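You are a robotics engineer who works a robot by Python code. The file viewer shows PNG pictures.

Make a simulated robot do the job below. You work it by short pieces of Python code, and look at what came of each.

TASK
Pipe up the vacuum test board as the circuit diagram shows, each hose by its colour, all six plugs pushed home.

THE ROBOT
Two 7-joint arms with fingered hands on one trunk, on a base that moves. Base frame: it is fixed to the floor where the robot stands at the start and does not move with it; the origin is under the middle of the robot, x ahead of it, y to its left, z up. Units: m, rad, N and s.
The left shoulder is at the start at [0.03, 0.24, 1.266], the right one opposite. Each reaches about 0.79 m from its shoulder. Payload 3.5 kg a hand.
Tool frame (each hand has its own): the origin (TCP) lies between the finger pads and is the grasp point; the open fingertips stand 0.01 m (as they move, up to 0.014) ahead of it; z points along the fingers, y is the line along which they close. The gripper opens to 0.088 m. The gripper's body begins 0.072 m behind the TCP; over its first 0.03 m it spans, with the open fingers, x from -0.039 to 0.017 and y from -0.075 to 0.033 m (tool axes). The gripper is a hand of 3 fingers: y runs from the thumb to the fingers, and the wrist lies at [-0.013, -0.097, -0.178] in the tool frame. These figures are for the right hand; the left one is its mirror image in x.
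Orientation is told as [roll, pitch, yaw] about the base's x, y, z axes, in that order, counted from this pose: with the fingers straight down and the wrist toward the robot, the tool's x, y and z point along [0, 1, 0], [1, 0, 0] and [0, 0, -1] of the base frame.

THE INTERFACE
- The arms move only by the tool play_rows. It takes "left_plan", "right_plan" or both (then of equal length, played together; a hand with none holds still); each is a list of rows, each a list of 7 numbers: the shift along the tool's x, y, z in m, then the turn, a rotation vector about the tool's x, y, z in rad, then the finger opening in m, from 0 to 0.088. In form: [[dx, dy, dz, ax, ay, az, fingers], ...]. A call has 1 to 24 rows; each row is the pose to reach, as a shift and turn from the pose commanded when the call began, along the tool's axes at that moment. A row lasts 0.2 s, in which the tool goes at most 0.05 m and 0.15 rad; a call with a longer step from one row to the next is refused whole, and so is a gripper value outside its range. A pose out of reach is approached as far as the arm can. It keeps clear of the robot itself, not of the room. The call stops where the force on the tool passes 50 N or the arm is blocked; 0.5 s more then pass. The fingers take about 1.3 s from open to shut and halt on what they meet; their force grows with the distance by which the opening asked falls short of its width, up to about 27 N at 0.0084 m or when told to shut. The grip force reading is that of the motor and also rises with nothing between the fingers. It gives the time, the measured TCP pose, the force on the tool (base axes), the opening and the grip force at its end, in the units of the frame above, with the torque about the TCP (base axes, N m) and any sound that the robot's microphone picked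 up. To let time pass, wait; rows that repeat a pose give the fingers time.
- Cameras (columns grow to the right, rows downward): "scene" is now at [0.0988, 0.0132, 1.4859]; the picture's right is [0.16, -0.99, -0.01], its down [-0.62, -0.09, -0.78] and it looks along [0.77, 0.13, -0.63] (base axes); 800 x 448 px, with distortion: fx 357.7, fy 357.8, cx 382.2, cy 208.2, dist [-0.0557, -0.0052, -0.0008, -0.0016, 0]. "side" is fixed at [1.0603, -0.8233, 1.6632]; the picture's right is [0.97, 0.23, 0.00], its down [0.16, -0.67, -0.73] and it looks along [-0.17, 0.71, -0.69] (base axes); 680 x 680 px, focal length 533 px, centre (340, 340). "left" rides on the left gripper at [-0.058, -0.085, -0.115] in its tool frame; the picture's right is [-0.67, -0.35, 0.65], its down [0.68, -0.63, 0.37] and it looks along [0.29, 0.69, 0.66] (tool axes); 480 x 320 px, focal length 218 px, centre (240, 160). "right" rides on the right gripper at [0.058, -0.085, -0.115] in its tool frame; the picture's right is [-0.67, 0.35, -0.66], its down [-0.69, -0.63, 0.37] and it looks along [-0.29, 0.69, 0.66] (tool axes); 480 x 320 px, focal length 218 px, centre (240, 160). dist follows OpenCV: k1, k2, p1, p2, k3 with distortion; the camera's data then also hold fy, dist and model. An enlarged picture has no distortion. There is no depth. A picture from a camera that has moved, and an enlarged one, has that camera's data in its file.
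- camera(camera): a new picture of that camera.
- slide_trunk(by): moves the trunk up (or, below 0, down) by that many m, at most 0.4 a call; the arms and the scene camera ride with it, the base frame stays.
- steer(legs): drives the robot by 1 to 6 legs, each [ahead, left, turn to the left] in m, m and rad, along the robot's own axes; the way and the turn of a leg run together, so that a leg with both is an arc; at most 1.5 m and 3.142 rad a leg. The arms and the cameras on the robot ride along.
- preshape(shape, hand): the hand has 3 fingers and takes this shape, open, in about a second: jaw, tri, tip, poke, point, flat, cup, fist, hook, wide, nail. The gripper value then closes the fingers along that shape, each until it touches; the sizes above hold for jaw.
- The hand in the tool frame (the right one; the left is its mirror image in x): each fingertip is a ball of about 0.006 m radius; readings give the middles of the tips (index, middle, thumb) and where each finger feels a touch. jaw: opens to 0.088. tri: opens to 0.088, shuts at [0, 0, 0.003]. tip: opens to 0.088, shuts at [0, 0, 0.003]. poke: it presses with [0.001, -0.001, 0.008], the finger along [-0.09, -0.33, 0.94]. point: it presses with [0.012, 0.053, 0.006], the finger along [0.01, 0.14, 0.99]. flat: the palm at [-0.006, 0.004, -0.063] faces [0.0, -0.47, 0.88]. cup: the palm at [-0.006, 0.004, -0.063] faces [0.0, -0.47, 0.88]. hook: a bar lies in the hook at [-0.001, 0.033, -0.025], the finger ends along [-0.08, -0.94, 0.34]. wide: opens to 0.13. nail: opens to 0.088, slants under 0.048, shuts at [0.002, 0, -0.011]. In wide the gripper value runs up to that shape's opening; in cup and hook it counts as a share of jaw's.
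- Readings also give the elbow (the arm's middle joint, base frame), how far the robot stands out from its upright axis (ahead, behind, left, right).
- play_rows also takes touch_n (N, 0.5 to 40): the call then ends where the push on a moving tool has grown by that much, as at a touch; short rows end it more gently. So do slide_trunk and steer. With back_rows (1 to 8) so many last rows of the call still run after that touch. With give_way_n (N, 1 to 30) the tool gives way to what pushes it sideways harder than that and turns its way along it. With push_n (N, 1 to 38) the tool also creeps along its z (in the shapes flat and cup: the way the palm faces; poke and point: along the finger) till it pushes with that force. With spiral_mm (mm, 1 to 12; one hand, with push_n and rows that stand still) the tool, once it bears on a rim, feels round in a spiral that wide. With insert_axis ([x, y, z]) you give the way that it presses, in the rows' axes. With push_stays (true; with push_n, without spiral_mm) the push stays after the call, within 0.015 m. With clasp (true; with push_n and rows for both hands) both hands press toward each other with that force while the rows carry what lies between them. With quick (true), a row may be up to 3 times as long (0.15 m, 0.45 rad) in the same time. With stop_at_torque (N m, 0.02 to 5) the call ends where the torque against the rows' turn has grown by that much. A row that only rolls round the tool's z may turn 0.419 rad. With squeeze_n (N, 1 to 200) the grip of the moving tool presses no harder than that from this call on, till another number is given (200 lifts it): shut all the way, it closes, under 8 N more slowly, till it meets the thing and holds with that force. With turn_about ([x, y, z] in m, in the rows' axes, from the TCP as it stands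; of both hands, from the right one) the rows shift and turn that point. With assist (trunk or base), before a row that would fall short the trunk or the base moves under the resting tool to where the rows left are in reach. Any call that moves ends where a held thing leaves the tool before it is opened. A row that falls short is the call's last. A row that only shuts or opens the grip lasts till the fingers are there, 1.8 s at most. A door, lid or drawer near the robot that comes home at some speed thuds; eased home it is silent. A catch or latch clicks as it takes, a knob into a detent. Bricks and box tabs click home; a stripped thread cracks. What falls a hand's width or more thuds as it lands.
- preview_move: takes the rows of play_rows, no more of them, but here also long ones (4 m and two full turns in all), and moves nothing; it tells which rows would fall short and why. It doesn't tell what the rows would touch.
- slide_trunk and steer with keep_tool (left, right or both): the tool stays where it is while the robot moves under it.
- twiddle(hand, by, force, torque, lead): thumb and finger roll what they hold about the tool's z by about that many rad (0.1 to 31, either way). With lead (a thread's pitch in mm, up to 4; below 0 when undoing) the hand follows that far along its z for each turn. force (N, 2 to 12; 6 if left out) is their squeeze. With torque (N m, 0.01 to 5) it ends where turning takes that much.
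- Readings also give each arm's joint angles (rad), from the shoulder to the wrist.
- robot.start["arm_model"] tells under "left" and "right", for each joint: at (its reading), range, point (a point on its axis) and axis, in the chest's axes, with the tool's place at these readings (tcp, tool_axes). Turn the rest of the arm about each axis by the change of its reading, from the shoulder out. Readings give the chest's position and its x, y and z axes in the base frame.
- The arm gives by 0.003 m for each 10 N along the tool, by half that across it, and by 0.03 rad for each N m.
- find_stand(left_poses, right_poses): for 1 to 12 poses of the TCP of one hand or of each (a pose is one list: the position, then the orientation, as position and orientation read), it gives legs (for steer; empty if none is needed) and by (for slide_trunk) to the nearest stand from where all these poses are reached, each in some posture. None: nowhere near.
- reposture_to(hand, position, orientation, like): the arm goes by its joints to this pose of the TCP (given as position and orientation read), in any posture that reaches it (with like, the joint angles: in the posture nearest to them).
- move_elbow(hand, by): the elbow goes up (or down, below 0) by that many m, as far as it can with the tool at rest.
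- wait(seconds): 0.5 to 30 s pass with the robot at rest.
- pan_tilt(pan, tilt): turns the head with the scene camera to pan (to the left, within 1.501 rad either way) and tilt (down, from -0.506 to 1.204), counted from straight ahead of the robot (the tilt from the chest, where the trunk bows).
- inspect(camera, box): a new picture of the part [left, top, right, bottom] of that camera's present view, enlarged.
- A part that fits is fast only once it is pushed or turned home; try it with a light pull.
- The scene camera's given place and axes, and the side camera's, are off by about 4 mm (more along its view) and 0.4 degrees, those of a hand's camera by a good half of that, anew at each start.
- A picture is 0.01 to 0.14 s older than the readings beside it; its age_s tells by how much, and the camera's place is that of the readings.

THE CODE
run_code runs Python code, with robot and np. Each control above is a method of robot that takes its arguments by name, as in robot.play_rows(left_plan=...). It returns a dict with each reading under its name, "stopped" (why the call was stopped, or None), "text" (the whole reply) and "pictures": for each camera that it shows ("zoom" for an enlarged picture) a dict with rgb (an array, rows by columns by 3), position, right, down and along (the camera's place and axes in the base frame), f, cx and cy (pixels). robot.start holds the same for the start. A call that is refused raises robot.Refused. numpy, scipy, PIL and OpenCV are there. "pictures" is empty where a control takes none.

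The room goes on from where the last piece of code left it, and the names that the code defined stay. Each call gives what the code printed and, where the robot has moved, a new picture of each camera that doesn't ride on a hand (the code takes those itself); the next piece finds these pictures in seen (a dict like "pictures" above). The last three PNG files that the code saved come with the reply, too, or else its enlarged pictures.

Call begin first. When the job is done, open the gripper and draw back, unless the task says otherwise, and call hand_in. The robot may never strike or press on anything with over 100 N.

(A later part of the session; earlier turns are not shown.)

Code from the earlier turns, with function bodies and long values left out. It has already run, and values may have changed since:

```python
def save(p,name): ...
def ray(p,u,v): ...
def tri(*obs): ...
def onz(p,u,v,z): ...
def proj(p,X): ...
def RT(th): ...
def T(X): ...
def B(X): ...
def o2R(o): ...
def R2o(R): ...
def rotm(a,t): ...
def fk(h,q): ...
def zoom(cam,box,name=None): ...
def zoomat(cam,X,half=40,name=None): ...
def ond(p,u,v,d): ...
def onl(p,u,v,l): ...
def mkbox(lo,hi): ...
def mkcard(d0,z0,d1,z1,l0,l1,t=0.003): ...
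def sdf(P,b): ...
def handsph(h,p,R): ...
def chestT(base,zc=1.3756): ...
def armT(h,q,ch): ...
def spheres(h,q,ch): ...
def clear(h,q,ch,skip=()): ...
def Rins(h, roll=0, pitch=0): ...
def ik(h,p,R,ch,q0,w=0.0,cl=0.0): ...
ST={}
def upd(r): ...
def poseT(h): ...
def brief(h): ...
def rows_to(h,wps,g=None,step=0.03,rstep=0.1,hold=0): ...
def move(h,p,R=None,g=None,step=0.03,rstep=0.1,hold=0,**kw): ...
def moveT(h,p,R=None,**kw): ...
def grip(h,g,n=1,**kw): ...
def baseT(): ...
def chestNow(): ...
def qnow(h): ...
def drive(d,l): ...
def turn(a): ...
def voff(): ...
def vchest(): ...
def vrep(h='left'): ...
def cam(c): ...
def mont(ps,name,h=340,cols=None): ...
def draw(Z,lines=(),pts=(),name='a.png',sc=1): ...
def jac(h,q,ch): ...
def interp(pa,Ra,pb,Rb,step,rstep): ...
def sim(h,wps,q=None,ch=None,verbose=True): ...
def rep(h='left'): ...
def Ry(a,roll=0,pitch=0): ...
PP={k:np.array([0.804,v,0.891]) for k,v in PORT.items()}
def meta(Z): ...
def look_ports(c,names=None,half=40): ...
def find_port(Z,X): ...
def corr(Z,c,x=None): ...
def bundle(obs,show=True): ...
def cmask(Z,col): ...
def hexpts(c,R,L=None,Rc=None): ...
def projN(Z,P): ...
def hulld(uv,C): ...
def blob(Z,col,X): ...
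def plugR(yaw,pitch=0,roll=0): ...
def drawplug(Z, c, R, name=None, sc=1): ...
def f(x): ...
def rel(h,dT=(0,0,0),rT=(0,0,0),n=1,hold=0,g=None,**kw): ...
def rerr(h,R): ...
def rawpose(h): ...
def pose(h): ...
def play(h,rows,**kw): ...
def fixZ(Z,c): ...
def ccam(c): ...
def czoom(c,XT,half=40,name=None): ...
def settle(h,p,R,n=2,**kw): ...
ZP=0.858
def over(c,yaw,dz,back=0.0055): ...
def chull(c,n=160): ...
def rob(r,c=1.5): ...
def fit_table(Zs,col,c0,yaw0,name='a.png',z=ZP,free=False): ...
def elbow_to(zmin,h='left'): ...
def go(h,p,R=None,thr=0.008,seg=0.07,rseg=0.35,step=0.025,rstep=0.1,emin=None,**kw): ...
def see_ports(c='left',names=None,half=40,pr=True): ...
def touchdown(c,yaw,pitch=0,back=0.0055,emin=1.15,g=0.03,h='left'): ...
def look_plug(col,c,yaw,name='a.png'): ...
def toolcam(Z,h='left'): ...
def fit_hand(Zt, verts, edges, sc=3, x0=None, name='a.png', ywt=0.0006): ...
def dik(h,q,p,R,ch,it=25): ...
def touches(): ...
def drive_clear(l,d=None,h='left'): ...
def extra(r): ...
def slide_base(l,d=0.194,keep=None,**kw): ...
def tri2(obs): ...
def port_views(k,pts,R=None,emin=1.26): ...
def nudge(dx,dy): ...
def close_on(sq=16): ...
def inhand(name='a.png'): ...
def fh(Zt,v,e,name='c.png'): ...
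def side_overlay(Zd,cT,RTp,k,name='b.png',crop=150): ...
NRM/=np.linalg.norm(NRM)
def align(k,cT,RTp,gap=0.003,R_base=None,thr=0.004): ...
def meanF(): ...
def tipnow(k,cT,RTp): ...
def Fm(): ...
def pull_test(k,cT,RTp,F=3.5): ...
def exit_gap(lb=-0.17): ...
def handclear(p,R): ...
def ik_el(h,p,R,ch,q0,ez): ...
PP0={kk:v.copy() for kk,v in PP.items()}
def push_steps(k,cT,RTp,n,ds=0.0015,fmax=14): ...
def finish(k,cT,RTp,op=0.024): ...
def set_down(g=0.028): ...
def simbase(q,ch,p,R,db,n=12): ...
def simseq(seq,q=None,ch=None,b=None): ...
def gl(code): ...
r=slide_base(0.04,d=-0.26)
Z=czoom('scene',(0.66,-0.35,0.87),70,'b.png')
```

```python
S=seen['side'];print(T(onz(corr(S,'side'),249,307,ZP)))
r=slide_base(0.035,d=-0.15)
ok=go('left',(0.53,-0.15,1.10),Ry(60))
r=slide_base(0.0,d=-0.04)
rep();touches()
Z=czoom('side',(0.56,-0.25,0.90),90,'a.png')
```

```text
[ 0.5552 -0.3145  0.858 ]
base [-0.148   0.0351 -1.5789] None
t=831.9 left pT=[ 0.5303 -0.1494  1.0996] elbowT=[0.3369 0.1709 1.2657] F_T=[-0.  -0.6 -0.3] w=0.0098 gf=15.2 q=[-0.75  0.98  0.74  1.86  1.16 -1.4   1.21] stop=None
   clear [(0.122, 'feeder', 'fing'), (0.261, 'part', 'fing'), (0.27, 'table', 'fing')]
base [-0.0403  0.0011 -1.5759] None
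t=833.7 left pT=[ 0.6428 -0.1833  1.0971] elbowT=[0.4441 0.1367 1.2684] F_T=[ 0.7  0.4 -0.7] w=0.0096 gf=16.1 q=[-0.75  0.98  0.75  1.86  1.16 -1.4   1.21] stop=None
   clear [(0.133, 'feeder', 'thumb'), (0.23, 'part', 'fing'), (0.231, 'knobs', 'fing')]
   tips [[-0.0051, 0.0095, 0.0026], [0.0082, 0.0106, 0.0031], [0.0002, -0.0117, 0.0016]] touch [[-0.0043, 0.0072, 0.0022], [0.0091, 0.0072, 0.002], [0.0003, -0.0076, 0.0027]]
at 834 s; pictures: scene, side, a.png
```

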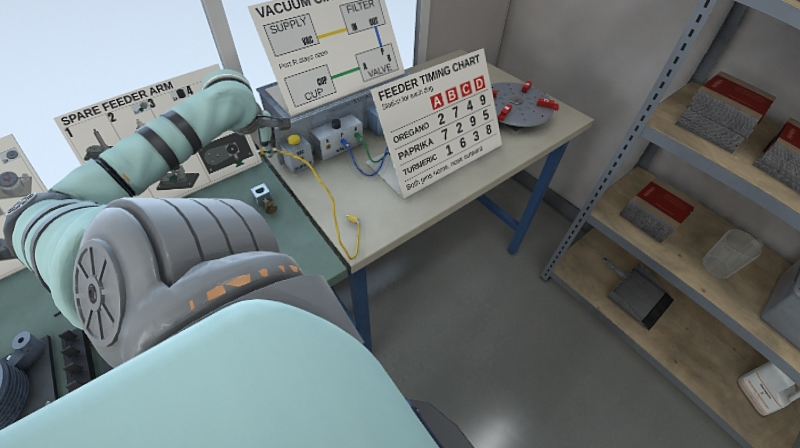

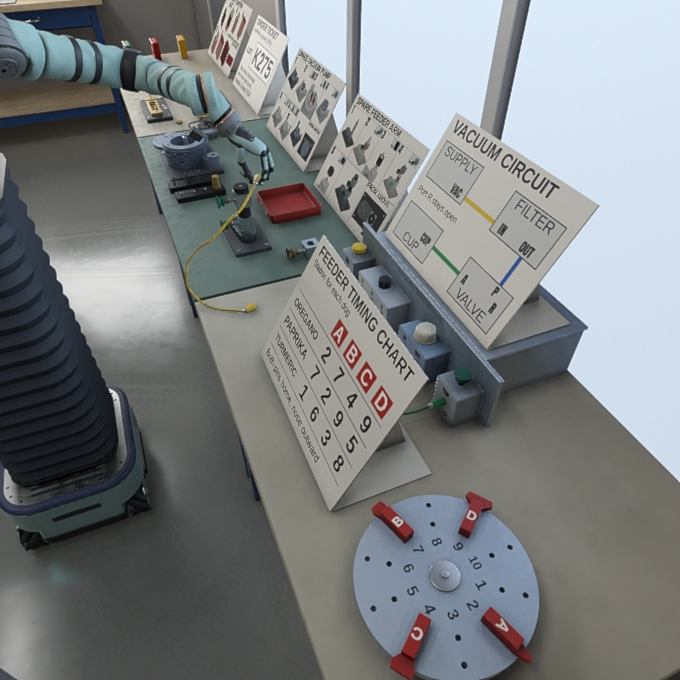

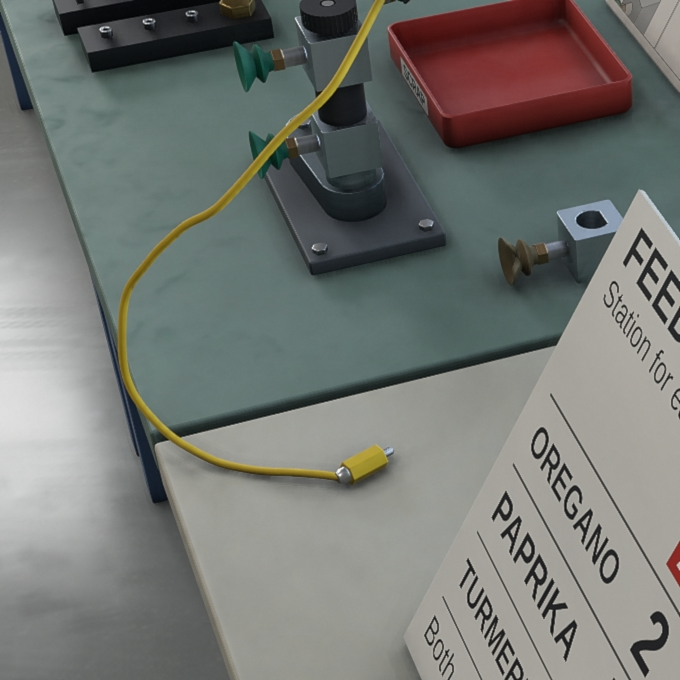

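```python
ok=go('left',(0.665,-0.195,1.01),Ry(38))
r=slide_base(-0.07,d=0.16,keep='left');rep()
path=[((0.70,-0.24,0.965),Ry(18)),((0.745,-0.29,0.93),Ry(0)),(PP0['VAC']+[-0.037,-0.028,0.004],Ry(0)),(PP0['VAC']+[-0.034,0,0.002],Ry(0)),(PP0['VAC']+[-0.019,0,0.002],Ry(0))]
elbow_to(1.28);rep()
print(sim('left',path))
touches()
```

```text
t=835.8 left pT=[ 0.6648 -0.1958  1.0099] elbowT=[0.4421 0.1168 1.2363] F_T=[-0.3  0.1 -0.2] w=0.0096 gf=15.8 q=[-0.61  0.94  0.56  1.5   1.27 -0.95  0.4 ] stop=None
   clear [(0.074, 'feeder', 'thumb'), (0.149, 'part', 'fing'), (0.157, 'knobs', 'fing')]
base [ 0.1596 -0.0661 -1.5699] None
t=840.8 left pT=[ 0.6634 -0.1916  1.0105] elbowT=[0.5245 0.1622 1.2163] F_T=[0.9 0.4 0.9] w=0.0096 gf=15.9 q=[-0.95  0.5   0.52  2.31  0.83 -1.13  0.83] stop=None
   clear [(0.072, 'feeder', 'thumb'), (0.149, 'part', 'fing'), (0.16, 'knobs', 'fing')]
t=841.9 left pT=[ 0.6634 -0.1916  1.0105] elbowT=[0.592  0.1539 1.3001] F_T=[-0.4  0.1  0.2] w=0.0096 gf=16.0 q=[-1.11  0.83  0.38  2.29  0.62 -0.92  1.21] stop=None
   clear [(0.072, 'feeder', 'thumb'), (0.148, 'part', 'fing'), (0.159, 'knobs', 'fing')]
   sim [ 0.7   -0.24   0.965] q [-0.96  1.15  0.17  1.94  0.69 -0.45  0.86] elb [0.657 0.083 1.317] (0.075, 'feeder', 'thumb') 0.0
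   sim [ 0.745 -0.29   0.93 ] q [-0.36  1.57 -0.7   1.54  0.75  0.17  0.66] elb [ 0.701 -0.052  1.352] (0.057, 'boxes', 'fing') 0.0002
   sim [ 0.7735 -0.3322  0.8986] q [ 0.11  1.47 -1.17  1.25  0.51  0.3   0.92] elb [ 0.696 -0.104  1.316] (0.021, 'boxes', 'fing') 0.0
   sim [ 0.7765 -0.3042  0.8966] q [-0.02  1.48 -1.07  1.27  0.56  0.33  0.82] elb [ 0.698 -0.086  1.318] (0.018, 'boxes', 'fing') 0.0
   sim [ 0.7915 -0.3042  0.8966] q [ 0.03  1.47 -1.15  1.2   0.5   0.4   0.87] elb [ 0.697 -0.093  1.315] (0.003, 'boxes', 'fing') 0.0
(array([ 0.0322,  1.4734, -1.1464,  1.1956,  0.4963,  0.3971,  0.8696]), (0.003, 'boxes', 'fing'), np.float64(0.00017512848889403632))
   tips [[-0.0051, 0.0095, 0.0026], [0.0082, 0.0106, 0.0031], [-0.001, -0.0107, 0.0015]] touch [[-0.0049, 0.0071, 0.0033], [0.0092, 0.0069, 0.002], [-0.0017, -0.0068, 0.004]]
at 842 s; pictures: scene, side
```

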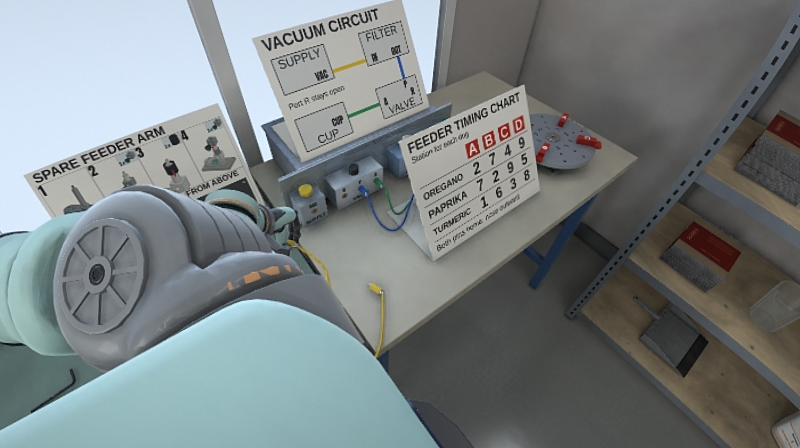

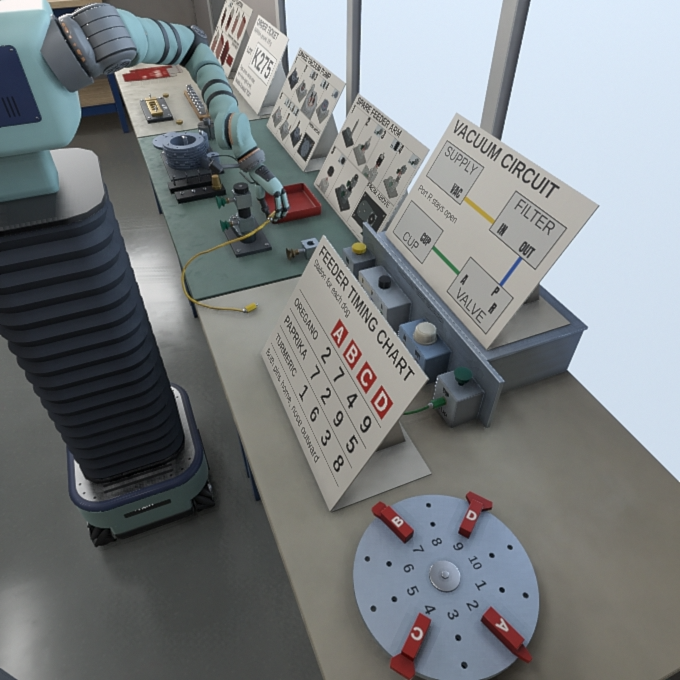

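```python
PP['VAC']=PP0['VAC'].copy()
ok=go('left',*path[0]) and go('left',*path[1],emin=1.27)
if ok: see_ports(names=['VAC','R'])
ok=ok and go('left',PP0['VAC']+[-0.040,-0.030,0.004],Ry(0),emin=1.27,step=0.015)
if ok:
    see_ports(names=['VAC','R'])
    go('left',PP0['VAC']+[-0.038,-0.024,0.006],Ry(0),emin=1.27,step=0.015);see_ports(names=['VAC','R'])
    go('left',PP0['VAC']+[-0.036,-0.030,0.002],Ry(0),emin=1.27,step=0.015);see_ports(names=['VAC','R'])
    ok=go('left',PP0['VAC']+[-0.037,0,0.002],Ry(0),emin=1.27,step=0.015)
touches();print(ST['left_gripper_width'])
Zt=inhand('b.png')
```

```text
t=843.7 left pT=[ 0.7008 -0.2405  0.9643] elbowT=[0.6568 0.0808 1.3215] F_T=[ 0.7 -0.2  0. ] w=0.0093 gf=16.0 q=[-0.97  1.15  0.18  1.94  0.7  -0.44  0.84] stop=None
   clear [(0.077, 'feeder', 'wrist'), (0.1, 'knobs', 'fing'), (0.104, 'boxes', 'fing')]
t=845.9 left pT=[ 0.7459 -0.2897  0.9299] elbowT=[ 0.6983 -0.0535  1.3551] F_T=[ 0.2 -0.1 -0.1] w=0.0099 gf=16.0 q=[-0.38  1.57 -0.66  1.55  0.73  0.17  0.68] stop=None
   clear [(0.057, 'boxes', 'fing'), (0.059, 'knobs', 'fing'), (0.093, 'board', 'flange')]
t=848.5 left pT=[ 0.7699 -0.3338  0.8985] elbowT=[ 0.6939 -0.1054  1.3153] F_T=[ 0.2 -0.4 -0.8] w=0.0097 gf=15.8 q=[ 0.07  1.47 -1.12  1.27  0.5   0.28  0.91] stop=None
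   clear [(0.027, 'boxes', 'fing'), (0.029, 'knobs', 'palm'), (0.055, 'board', 'flange')]
     left VAC off(l,z) mm [-1.9  1.1] r 8.81 ray [ 0.6  -0.36 -0.72]
t=849.8 left pT=[ 0.7724 -0.3283  0.9003] elbowT=[ 0.6961 -0.101   1.3228] F_T=[-0.2  0.1 -0.1] w=0.0097 gf=15.9 q=[ 0.06  1.49 -1.12  1.28  0.51  0.29  0.92] stop=None
   clear [(0.023, 'boxes', 'fing'), (0.028, 'knobs', 'palm2'), (0.053, 'board', 'flange')]
     left VAC off(l,z) mm [-0.5  2.3] r 8.77 ray [ 0.58 -0.38 -0.72]
t=851.0 left pT=[ 0.7741 -0.3343  0.8965] elbowT=[ 0.692  -0.1067  1.3145] F_T=[-0.1  0.5 -0.4] w=0.0097 gf=15.7 q=[ 0.09  1.47 -1.15  1.24  0.48  0.3   0.93] stop=None
   clear [(0.022, 'boxes', 'fing'), (0.025, 'knobs', 'palm'), (0.05, 'board', 'flange')]
     left VAC off(l,z) mm [-0.4  2.7] r 8.77 ray [ 0.59 -0.36 -0.72]
t=852.6 left pT=[ 0.7734 -0.3041  0.8968] elbowT=[ 0.6952 -0.0877  1.3214] F_T=[-0.8  0.2  0.7] w=0.0098 gf=16.4 q=[-0.07  1.49 -1.01  1.3   0.56  0.3   0.81] stop=None
   clear [(0.021, 'boxes', 'fing'), (0.026, 'knobs', 'palm2'), (0.051, 'board', 'flange')]
   tips [[-0.0037, 0.0099, 0.0023], [0.0102, 0.0099, 0.0021], [-0.0012, -0.0113, 0.0026]] touch [[-0.0033, 0.0072, 0.0032], [0.0085, 0.0059, 0.0008], [-0.0016, -0.0073, 0.002]]
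0.0098
at 853 s; pictures: scene, side, b.png
```

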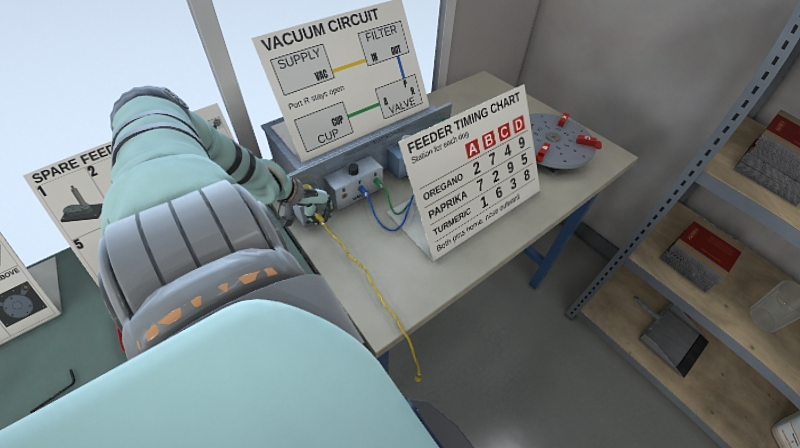

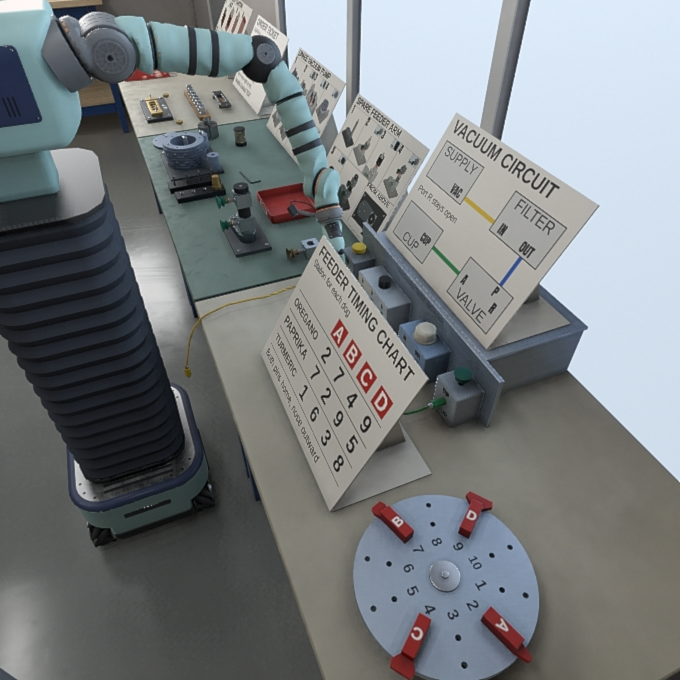

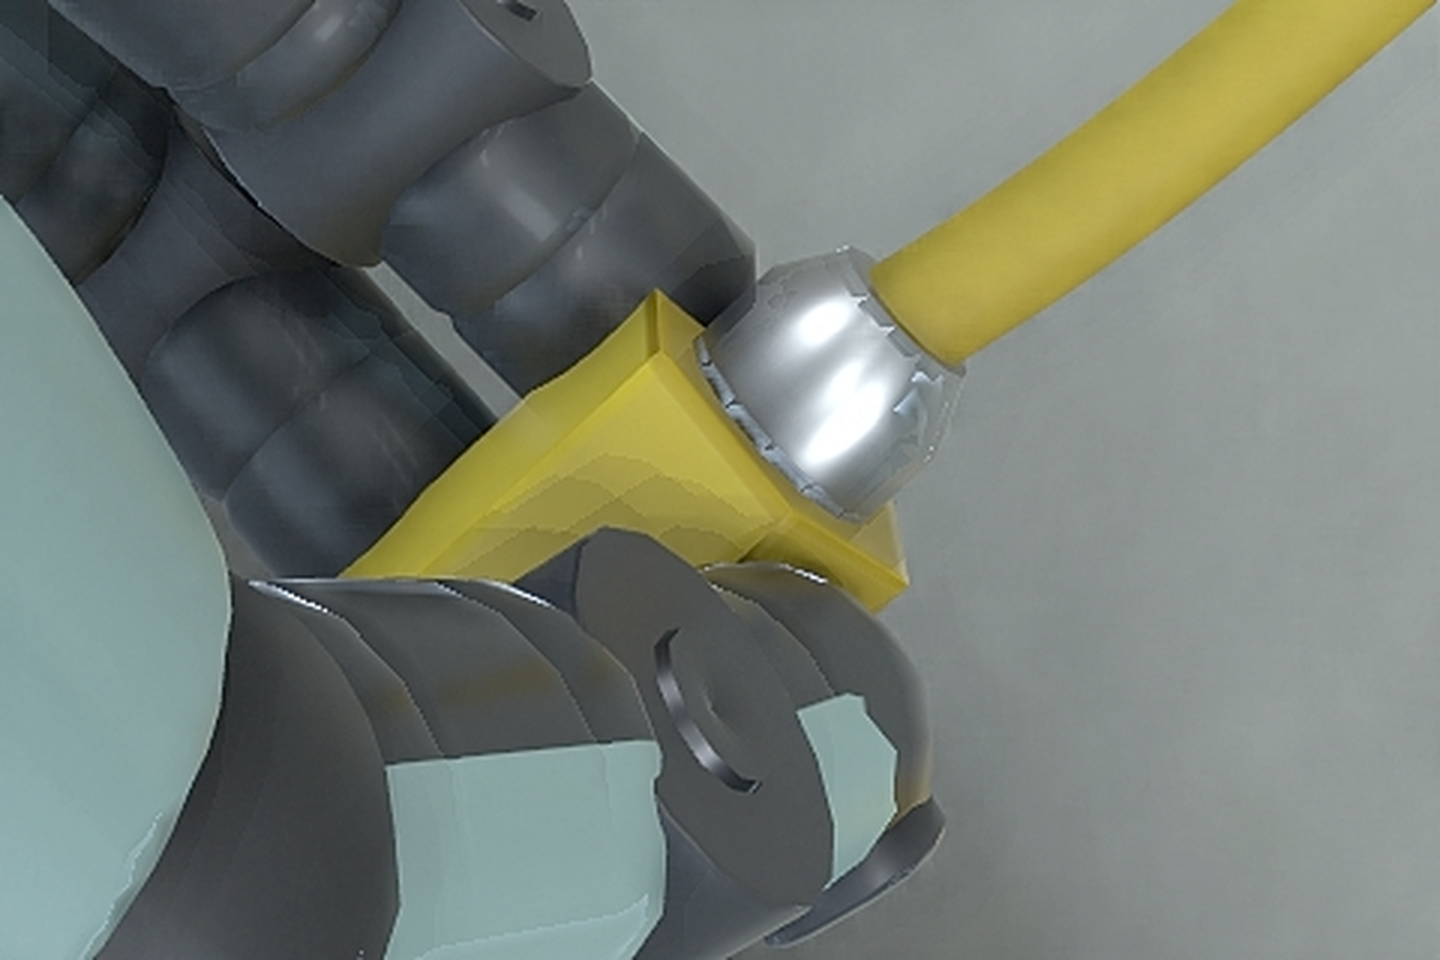

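```python
cT,RTp=fh(Zt,[(656,290),(658,353),(795,518),(910,584),(891,502)],{0:(530,394),1:(400,575),2:(738,562),3:(875,613)},'c.png')
PP['VAC']=PP0['VAC']+[0.0008,-0.0014,0.0008]
align('VAC',cT,RTp)
r=rel('left',NRM*0.009,n=12,touch_n=3);tipnow('VAC',cT,RTp)
```

```text
centre [0.0049 0.0004 0.0015] yaw,pitch,roll [ -2.3   5.8 -24.7] tip [ 0.0277 -0.0005 -0.0009] res [ 0.5 -4.5  1.3 -0.9 -1.8 -1.2 -1.7  2.4 -0.6  1.5  2.  -3.4  1.5 -1.9  2.2]
t=854.2 left pT=[ 0.7807 -0.3049  0.8976] elbowT=[ 0.6978 -0.1044  1.3125] F_T=[-1.3 -0.4  0.1] w=0.0099 gf=15.7 q=[ 0.09  1.47 -1.23  1.14  0.36  0.55  0.98] stop=None
   clear [(0.012, 'boxes', 'fing'), (0.013, 'knobs', 'palm2'), (0.031, 'board', 'flange')]
   tip-port mm [-2.9 -0.1  0.2] axis [ 1.     0.003 -0.001] F [-0.9 -0.4  0.3] Tq [-0.    0.01  0.02] w 0.0089
  > stopped in row 10 (left hand): the force on the tool changed by as much as was asked; the commanded pose now lies on the row's line, as far along as the tool got
   tip-port mm [1.8 0.4 0.9] axis [1.    0.003 0.001] F [-1.4 -0.1 -1. ] Tq [ 0.02 -0.05  0.04] w 0.0095
at 859 s; pictures: scene, side, c.png
```

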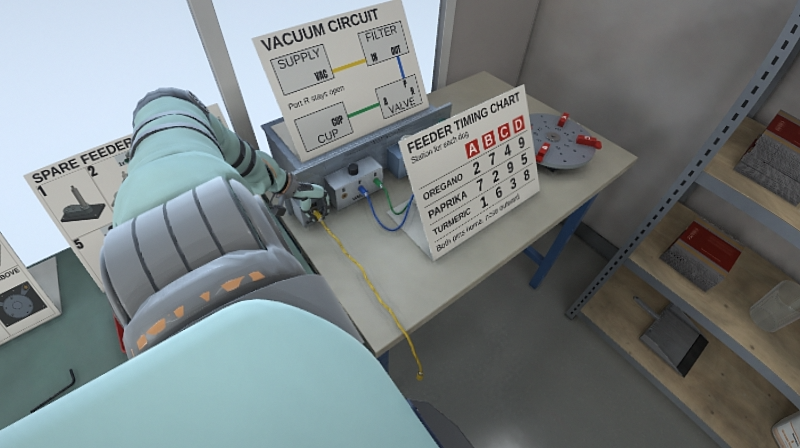

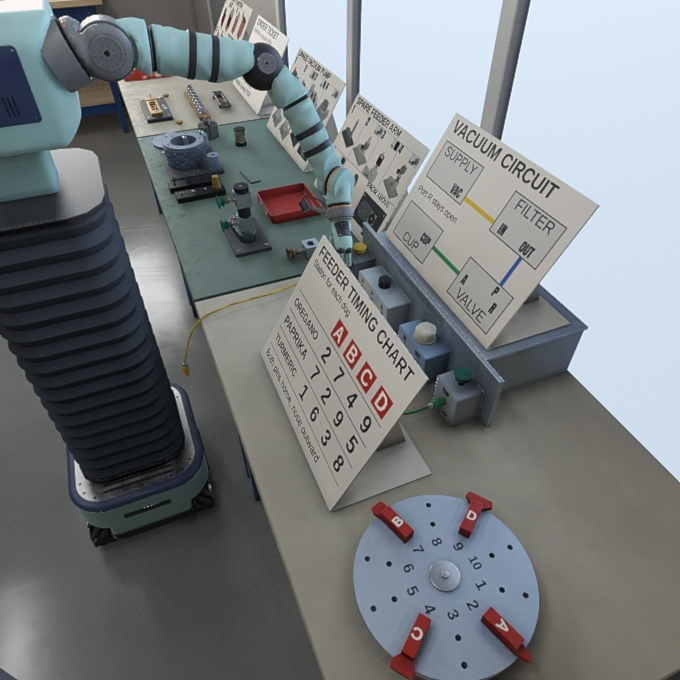

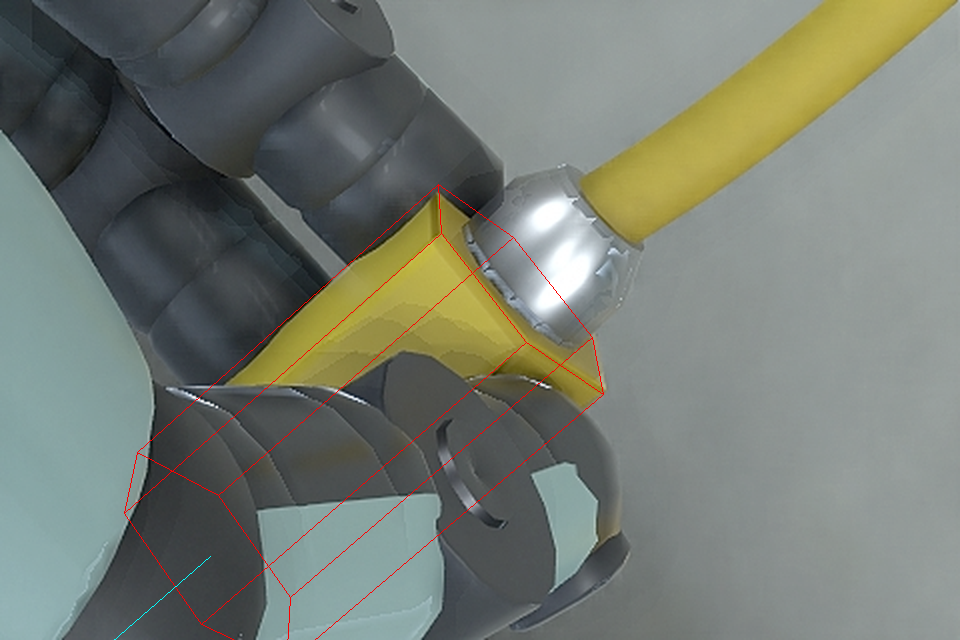

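```python
snap=push_steps('VAC',cT,RTp,3,fmax=8)
rep()
Z=czoom('side',(0.81,-0.304,0.94),45,'a.png')
Z=czoom('scene',(0.80,-0.304,0.91),45,'b.png')
```

```text
tip-port mm [2.7 0.3 0.7] axis [ 1.     0.003 -0.001] F [-3.1  0.4  0.2] Tq [ 0.01 -0.01  0.  ] w 0.0093
   tip-port mm [3.4 0.  0.9] axis [ 1.     0.003 -0.001] F [-4.7  0.2 -0. ] Tq [-0.03  0.05  0.  ] w 0.009
   tip-port mm [ 4.6 -0.2  0.7] axis [ 1.     0.003 -0.001] F [-6.3  0.6  0. ] Tq [ 0.   -0.03  0.07] w 0.009
t=861.5 left pT=[ 0.7883 -0.3053  0.898 ] elbowT=[ 0.6933 -0.1069  1.3117] F_T=[-6.6  1.1  0.3] w=0.009 gf=16.1 q=[ 0.1   1.45 -1.25  1.08  0.33  0.6   0.99] stop=None
   clear [(0.007, 'boxes', 'fing'), (0.007, 'knobs', 'palm2'), (0.025, 'board', 'flange')]
at 862 s; pictures: scene, side, a.png, b.png
```

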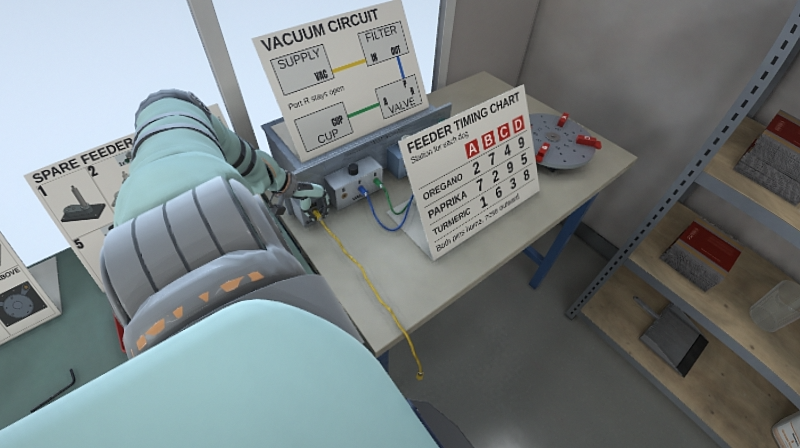

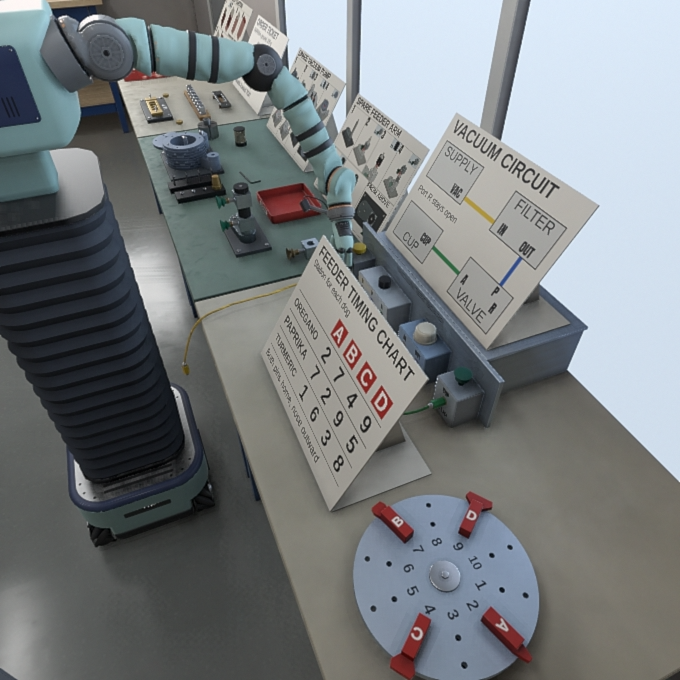

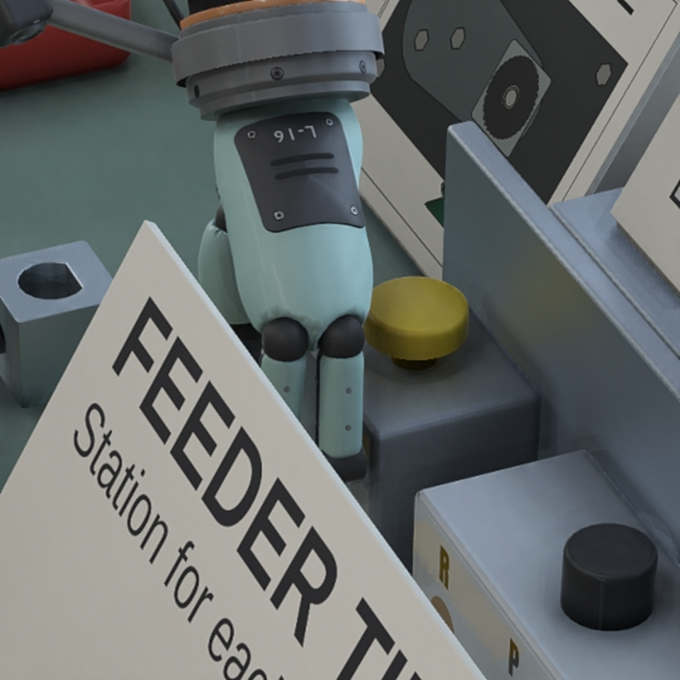

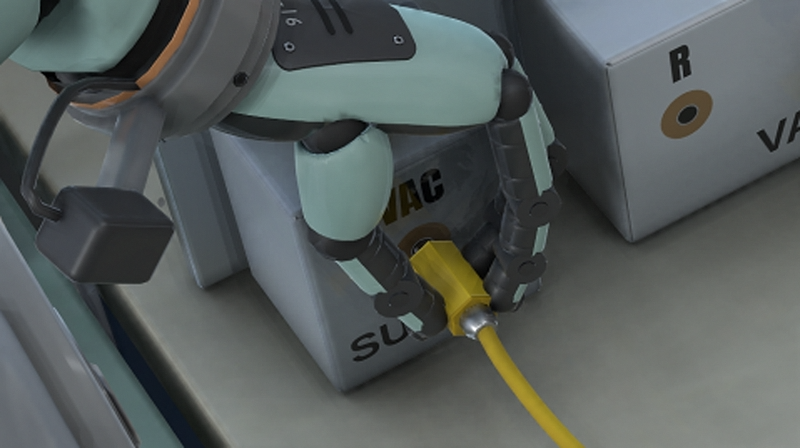

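```python
for i in range(3):
    r=rel('left',(0,0,-0.00015),rT=(0,-0.026,0),n=1,hold=2);tipnow('VAC',cT,RTp)
rep();Zt=inhand('b.png')
Z=czoom('scene',(0.80,-0.304,0.90),22,'a.png')
```

```text
tip-port mm [ 4.5 -0.4  1.1] axis [1.    0.001 0.024] F [-5.1  0.3 -0. ] Tq [-0.02  0.   -0.01] w 0.009
   tip-port mm [ 4.4 -0.5  1.7] axis [0.999 0.002 0.051] F [-6.5  0.4 -1. ] Tq [ 0.04 -0.02  0.03] w 0.0095
   tip-port mm [ 4.3 -0.4  2.3] axis [0.997 0.002 0.077] F [-7.3  0.7 -0.6] Tq [0.04 0.04 0.01] w 0.0096
t=864.6 left pT=[ 0.7879 -0.3055  0.8974] elbowT=[ 0.6956 -0.0962  1.3167] F_T=[-6.8  1.2 -0.4] w=0.0096 gf=15.9 q=[ 0.04  1.47 -1.17  1.18  0.41  0.46  0.91] stop=None
   clear [(0.009, 'boxes', 'fing'), (0.013, 'knobs', 'palm2'), (0.035, 'board', 'flange')]
at 866 s; pictures: scene, side, b.png, a.png
```

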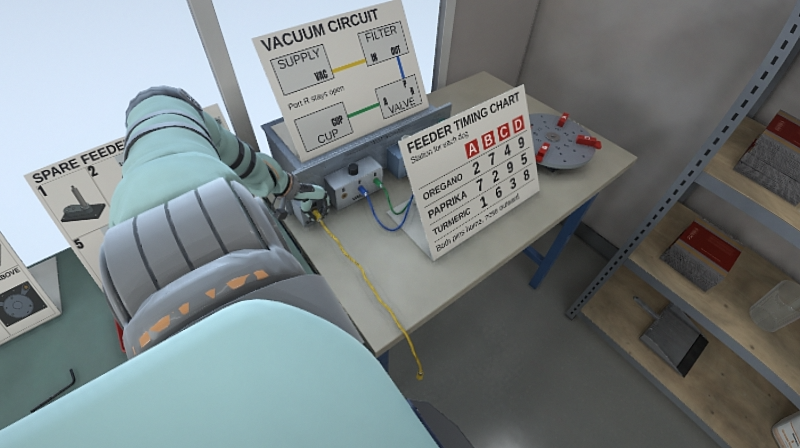

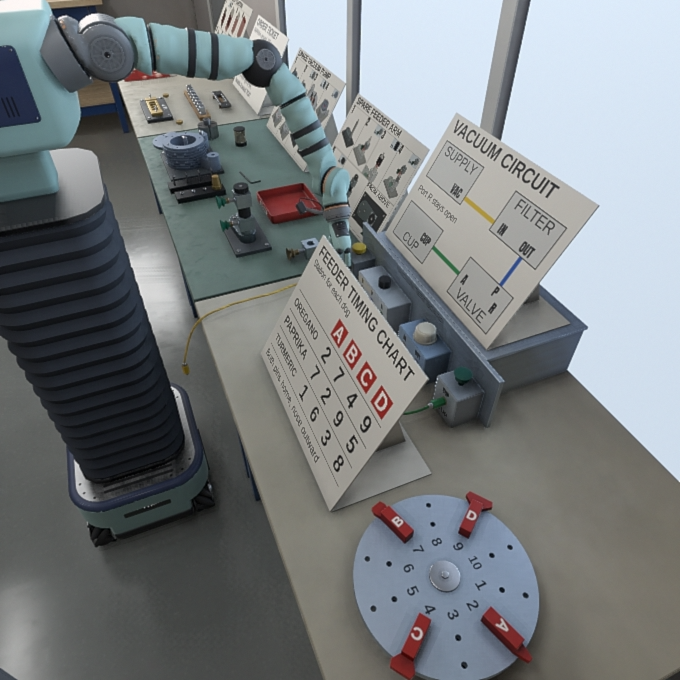

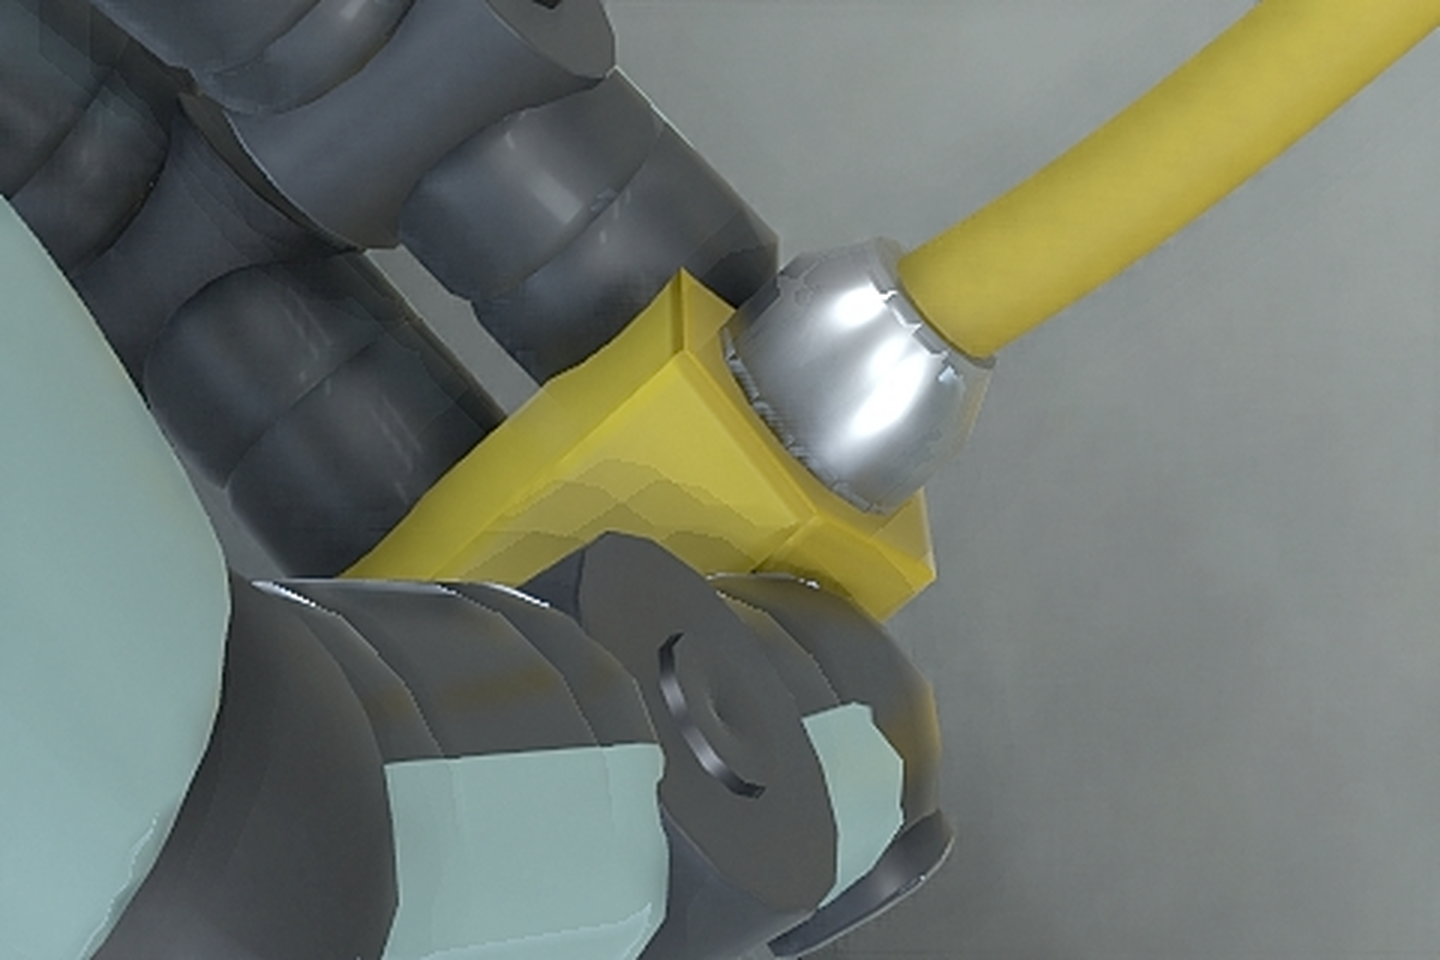

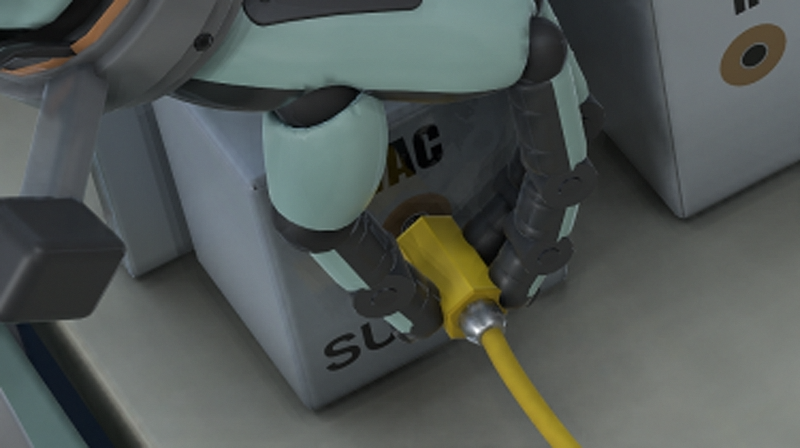

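```python
cT,RTp=fh(Zt,[(682,268),(683,350),(815,520),(935,578),(920,490)],{0:(545,383),1:(432,578),2:(752,572),3:(886,621)},'c.png')
tipnow('VAC',cT,RTp)
grip('left',0,n=2,squeeze_n=22)
snap=push_steps('VAC',cT,RTp,6,fmax=14);print(snap);rep()
Z=czoom('scene',(0.80,-0.304,0.90),22,'a.png')
```

```text
centre [ 0.0046 -0.001   0.0002] yaw,pitch,roll [ -0.5   3.1 -27.2] tip [ 0.0276 -0.0012 -0.0011] res [-0.8 -1.2  0.3  0.5  0.1 -1.  -0.5  1.2 -0.8 -1.7 -1.4  0.7 -0.1 -0.6 -0.1]
   tip-port mm [4.2 0.3 2.5] axis [ 0.999 -0.029  0.032] F [-7.3  0.7 -0.6] Tq [0.04 0.04 0.01] w 0.0096
   tip-port mm [5.6 0.5 2.8] axis [ 0.999 -0.026  0.034] F [-5.8  1.   0.5] Tq [-0.01 -0.01  0.1 ] w 0.0082
   tip-port mm [7.1 0.6 2.8] axis [ 0.999 -0.027  0.033] F [-6.5  1.4  0.4] Tq [0.01 0.   0.06] w 0.0079
   tip-port mm [8.4 0.5 2.7] axis [ 0.999 -0.03   0.029] F [-9.3 -0.4 -0.8] Tq [-0.03  0.07 -0.04] w 0.0085
   tip-port mm [9.5 0.3 2.8] axis [ 0.999 -0.031  0.031] F [-9.7 -2.8 -0.4] Tq [ 0.    0.04 -0.05] w 0.0086
  > heard: snap
   tip-port mm [10.8  0.3  2.9] axis [ 0.999 -0.031  0.031] F [-9.8 -1.9 -0.5] Tq [-0.01  0.04  0.  ] w 0.0086
True
t=871.6 left pT=[ 0.7945 -0.3054  0.8978] elbowT=[ 0.6948 -0.0991  1.3112] F_T=[-9.2 -0.9  0.8] w=0.0086 gf=21.8 q=[ 0.06  1.46 -1.19  1.13  0.39  0.5   0.92] stop=None
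   clear [(0.0, 'boxes', 'fing'), (0.006, 'knobs', 'palm2'), (0.027, 'board', 'flange')]
at 872 s; pictures: scene, side, c.png, a.png
```

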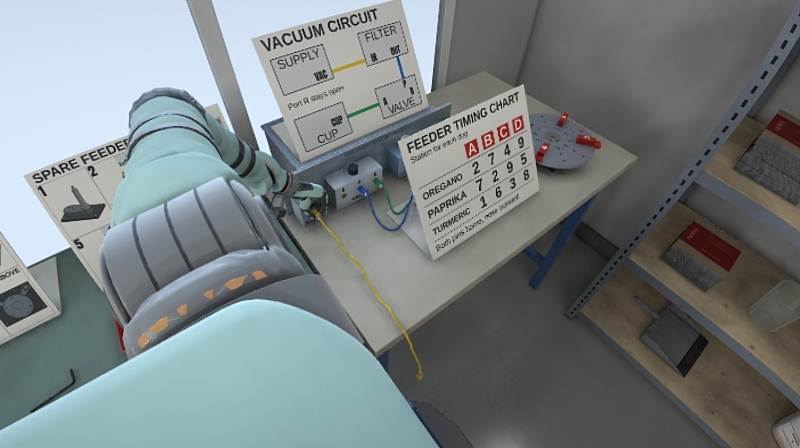

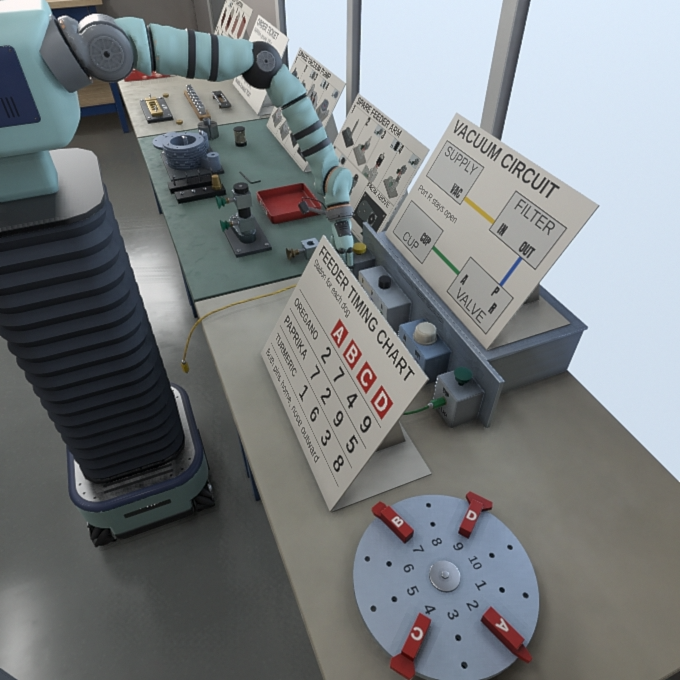

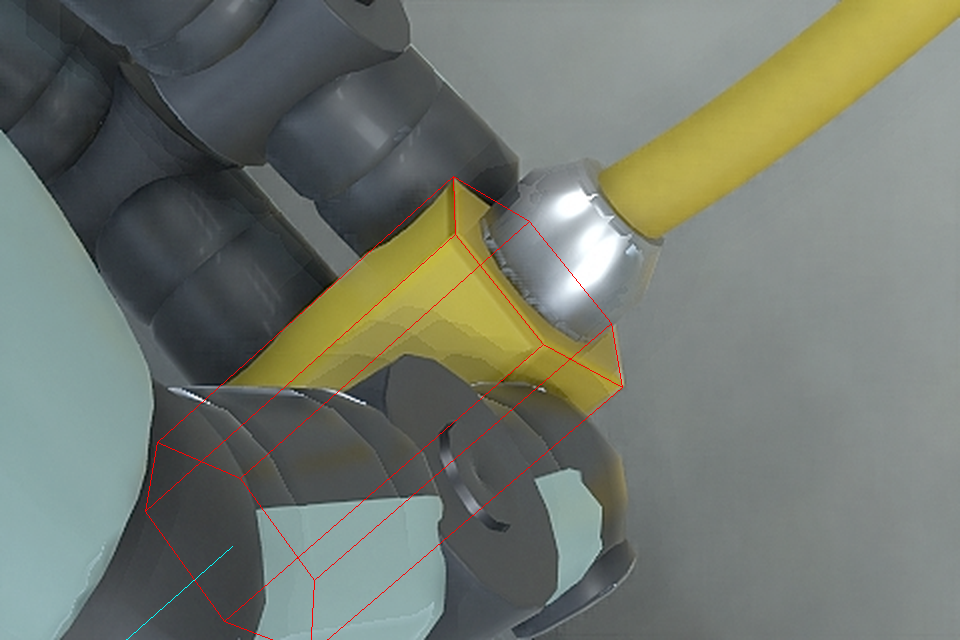

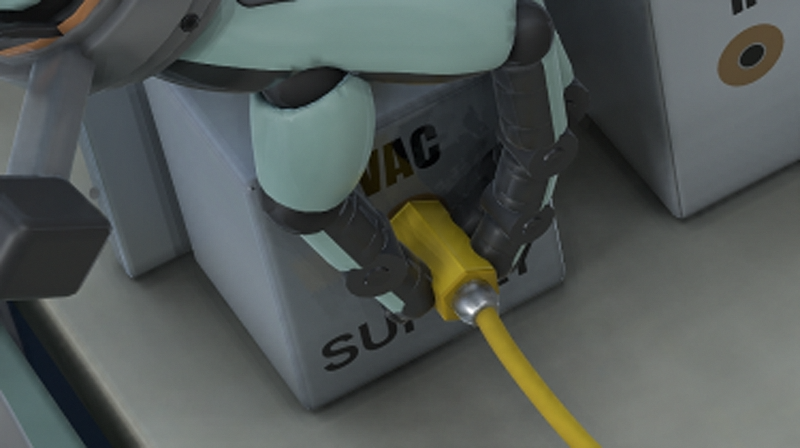

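```python
push_steps('VAC',cT,RTp,2,ds=0.001,fmax=11.5)
rel('left',-NRM*0.004,n=2,hold=3);tipnow('VAC',cT,RTp)
pull_test('VAC',cT,RTp,F=2.0)
Z=czoom('scene',(0.80,-0.304,0.90),22,'a.png')
```

```text
tip-port mm [11.6  0.6  3. ] axis [ 0.999 -0.027  0.032] F [-10.3   0.4  -0. ] Tq [ 0.03 -0.04  0.14] w 0.0079
   tip-port mm [12.3  0.8  3.1] axis [ 0.999 -0.029  0.032] F [-9.5  0.9  0.4] Tq [0.   0.02 0.12] w 0.0079
   tip-port mm [8.6 1.  3.2] axis [ 0.999 -0.025  0.035] F [-2.7  0.9  1.2] Tq [-0.03 -0.02  0.15] w 0.0078
   tip-port mm [6.9 0.8 2.9] axis [ 0.999 -0.028  0.032] F [-4.8  0.1 -0.6] Tq [ 0.01  0.03 -0.01] w 0.0083
   tip-port mm [5.7 1.  2.9] axis [ 0.999 -0.028  0.034] F [-0.4  0.4 -0.8] Tq [0.   0.02 0.04] w 0.0078
   tip-port mm [4.7 1.4 2.9] axis [ 0.999 -0.028  0.036] F [ 4.5  1.1 -0.6] Tq [0.04 0.01 0.02] w 0.0079
   tip-port mm [7.8 1.7 2.7] axis [ 0.999 -0.028  0.032] F [0.6 0.5 0.5] Tq [ 0.01 -0.02  0.01] w 0.008
at 884 s; pictures: scene, side, a.png
```

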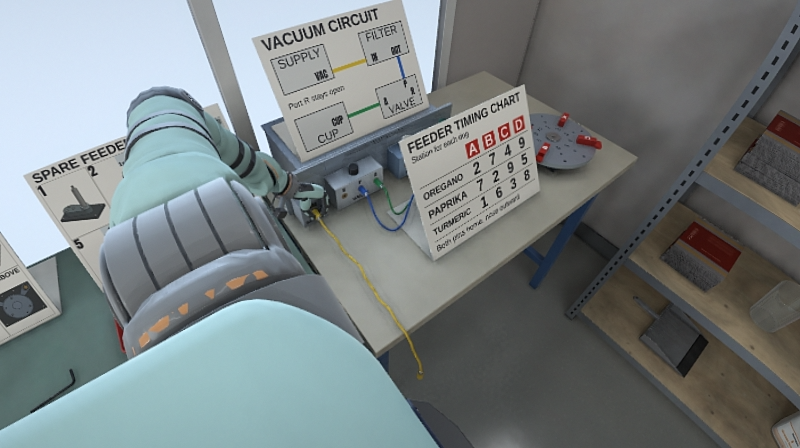

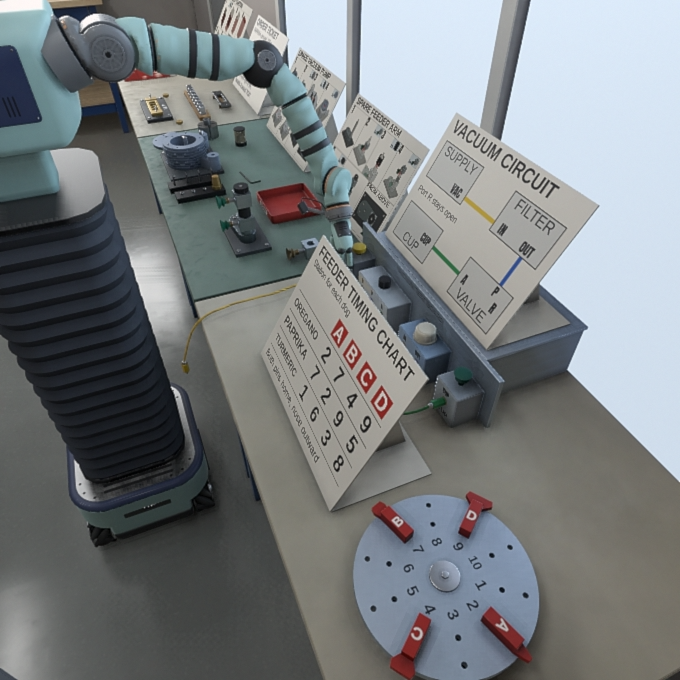

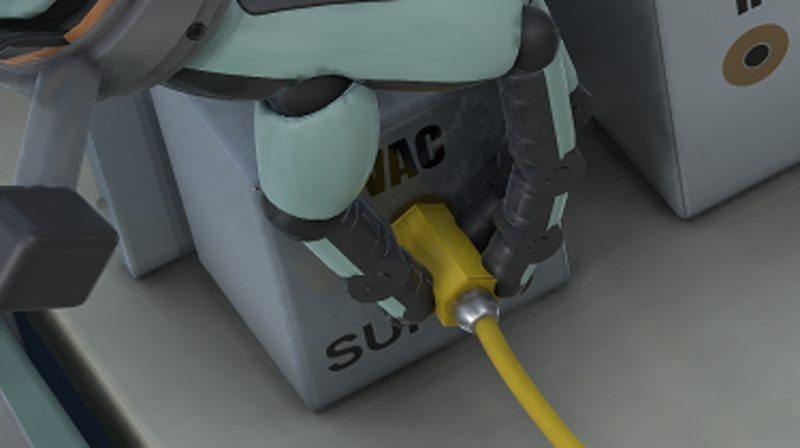

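```python
grip('left',0.024,n=2,squeeze_n=16);print(Fm())
p,R=poseT('left');ok=go('left',p+[-0.003,0,0.032],R,thr=0.0,step=0.008)
ok=ok and go('left',PP0['VAC']+[-0.032,-0.04,0.05],Ry(-8),emin=1.28,step=0.012)
Z=czoom('left',PP0['VAC']+[-0.01,0,0],60,'a.png')
Z=czoom('side',(0.45,-0.32,0.80),80,'b.png')
Z=czoom('scene',(0.52,-0.32,0.83),110,'c.png')
```

```text
[ 0.0592 -0.2769  0.44  ]
t=887.0 left pT=[ 0.7887 -0.3043  0.9294] elbowT=[ 0.7    -0.0925  1.3464] F_T=[ 0.1 -0.6  0. ] w=0.0243 gf=0.0 q=[ 0.01  1.58 -1.13  1.29  0.45  0.44  0.91] stop=None
   clear [(0.016, 'knobs', 'fing'), (0.023, 'boxes', 'fing'), (0.052, 'board', 'palm')]
t=888.2 left pT=[ 0.7792 -0.3448  0.9448] elbowT=[ 0.6987 -0.1156  1.3552] F_T=[-0.3 -0.  -0.2] w=0.0243 gf=0.1 q=[ 0.2   1.59 -1.26  1.29  0.26  0.44  1.05] stop=None
   clear [(0.032, 'knobs', 'fing'), (0.043, 'boxes', 'fing'), (0.067, 'board', 'palm')]
at 890 s; pictures: scene, side, a.png, b.png, c.png
```

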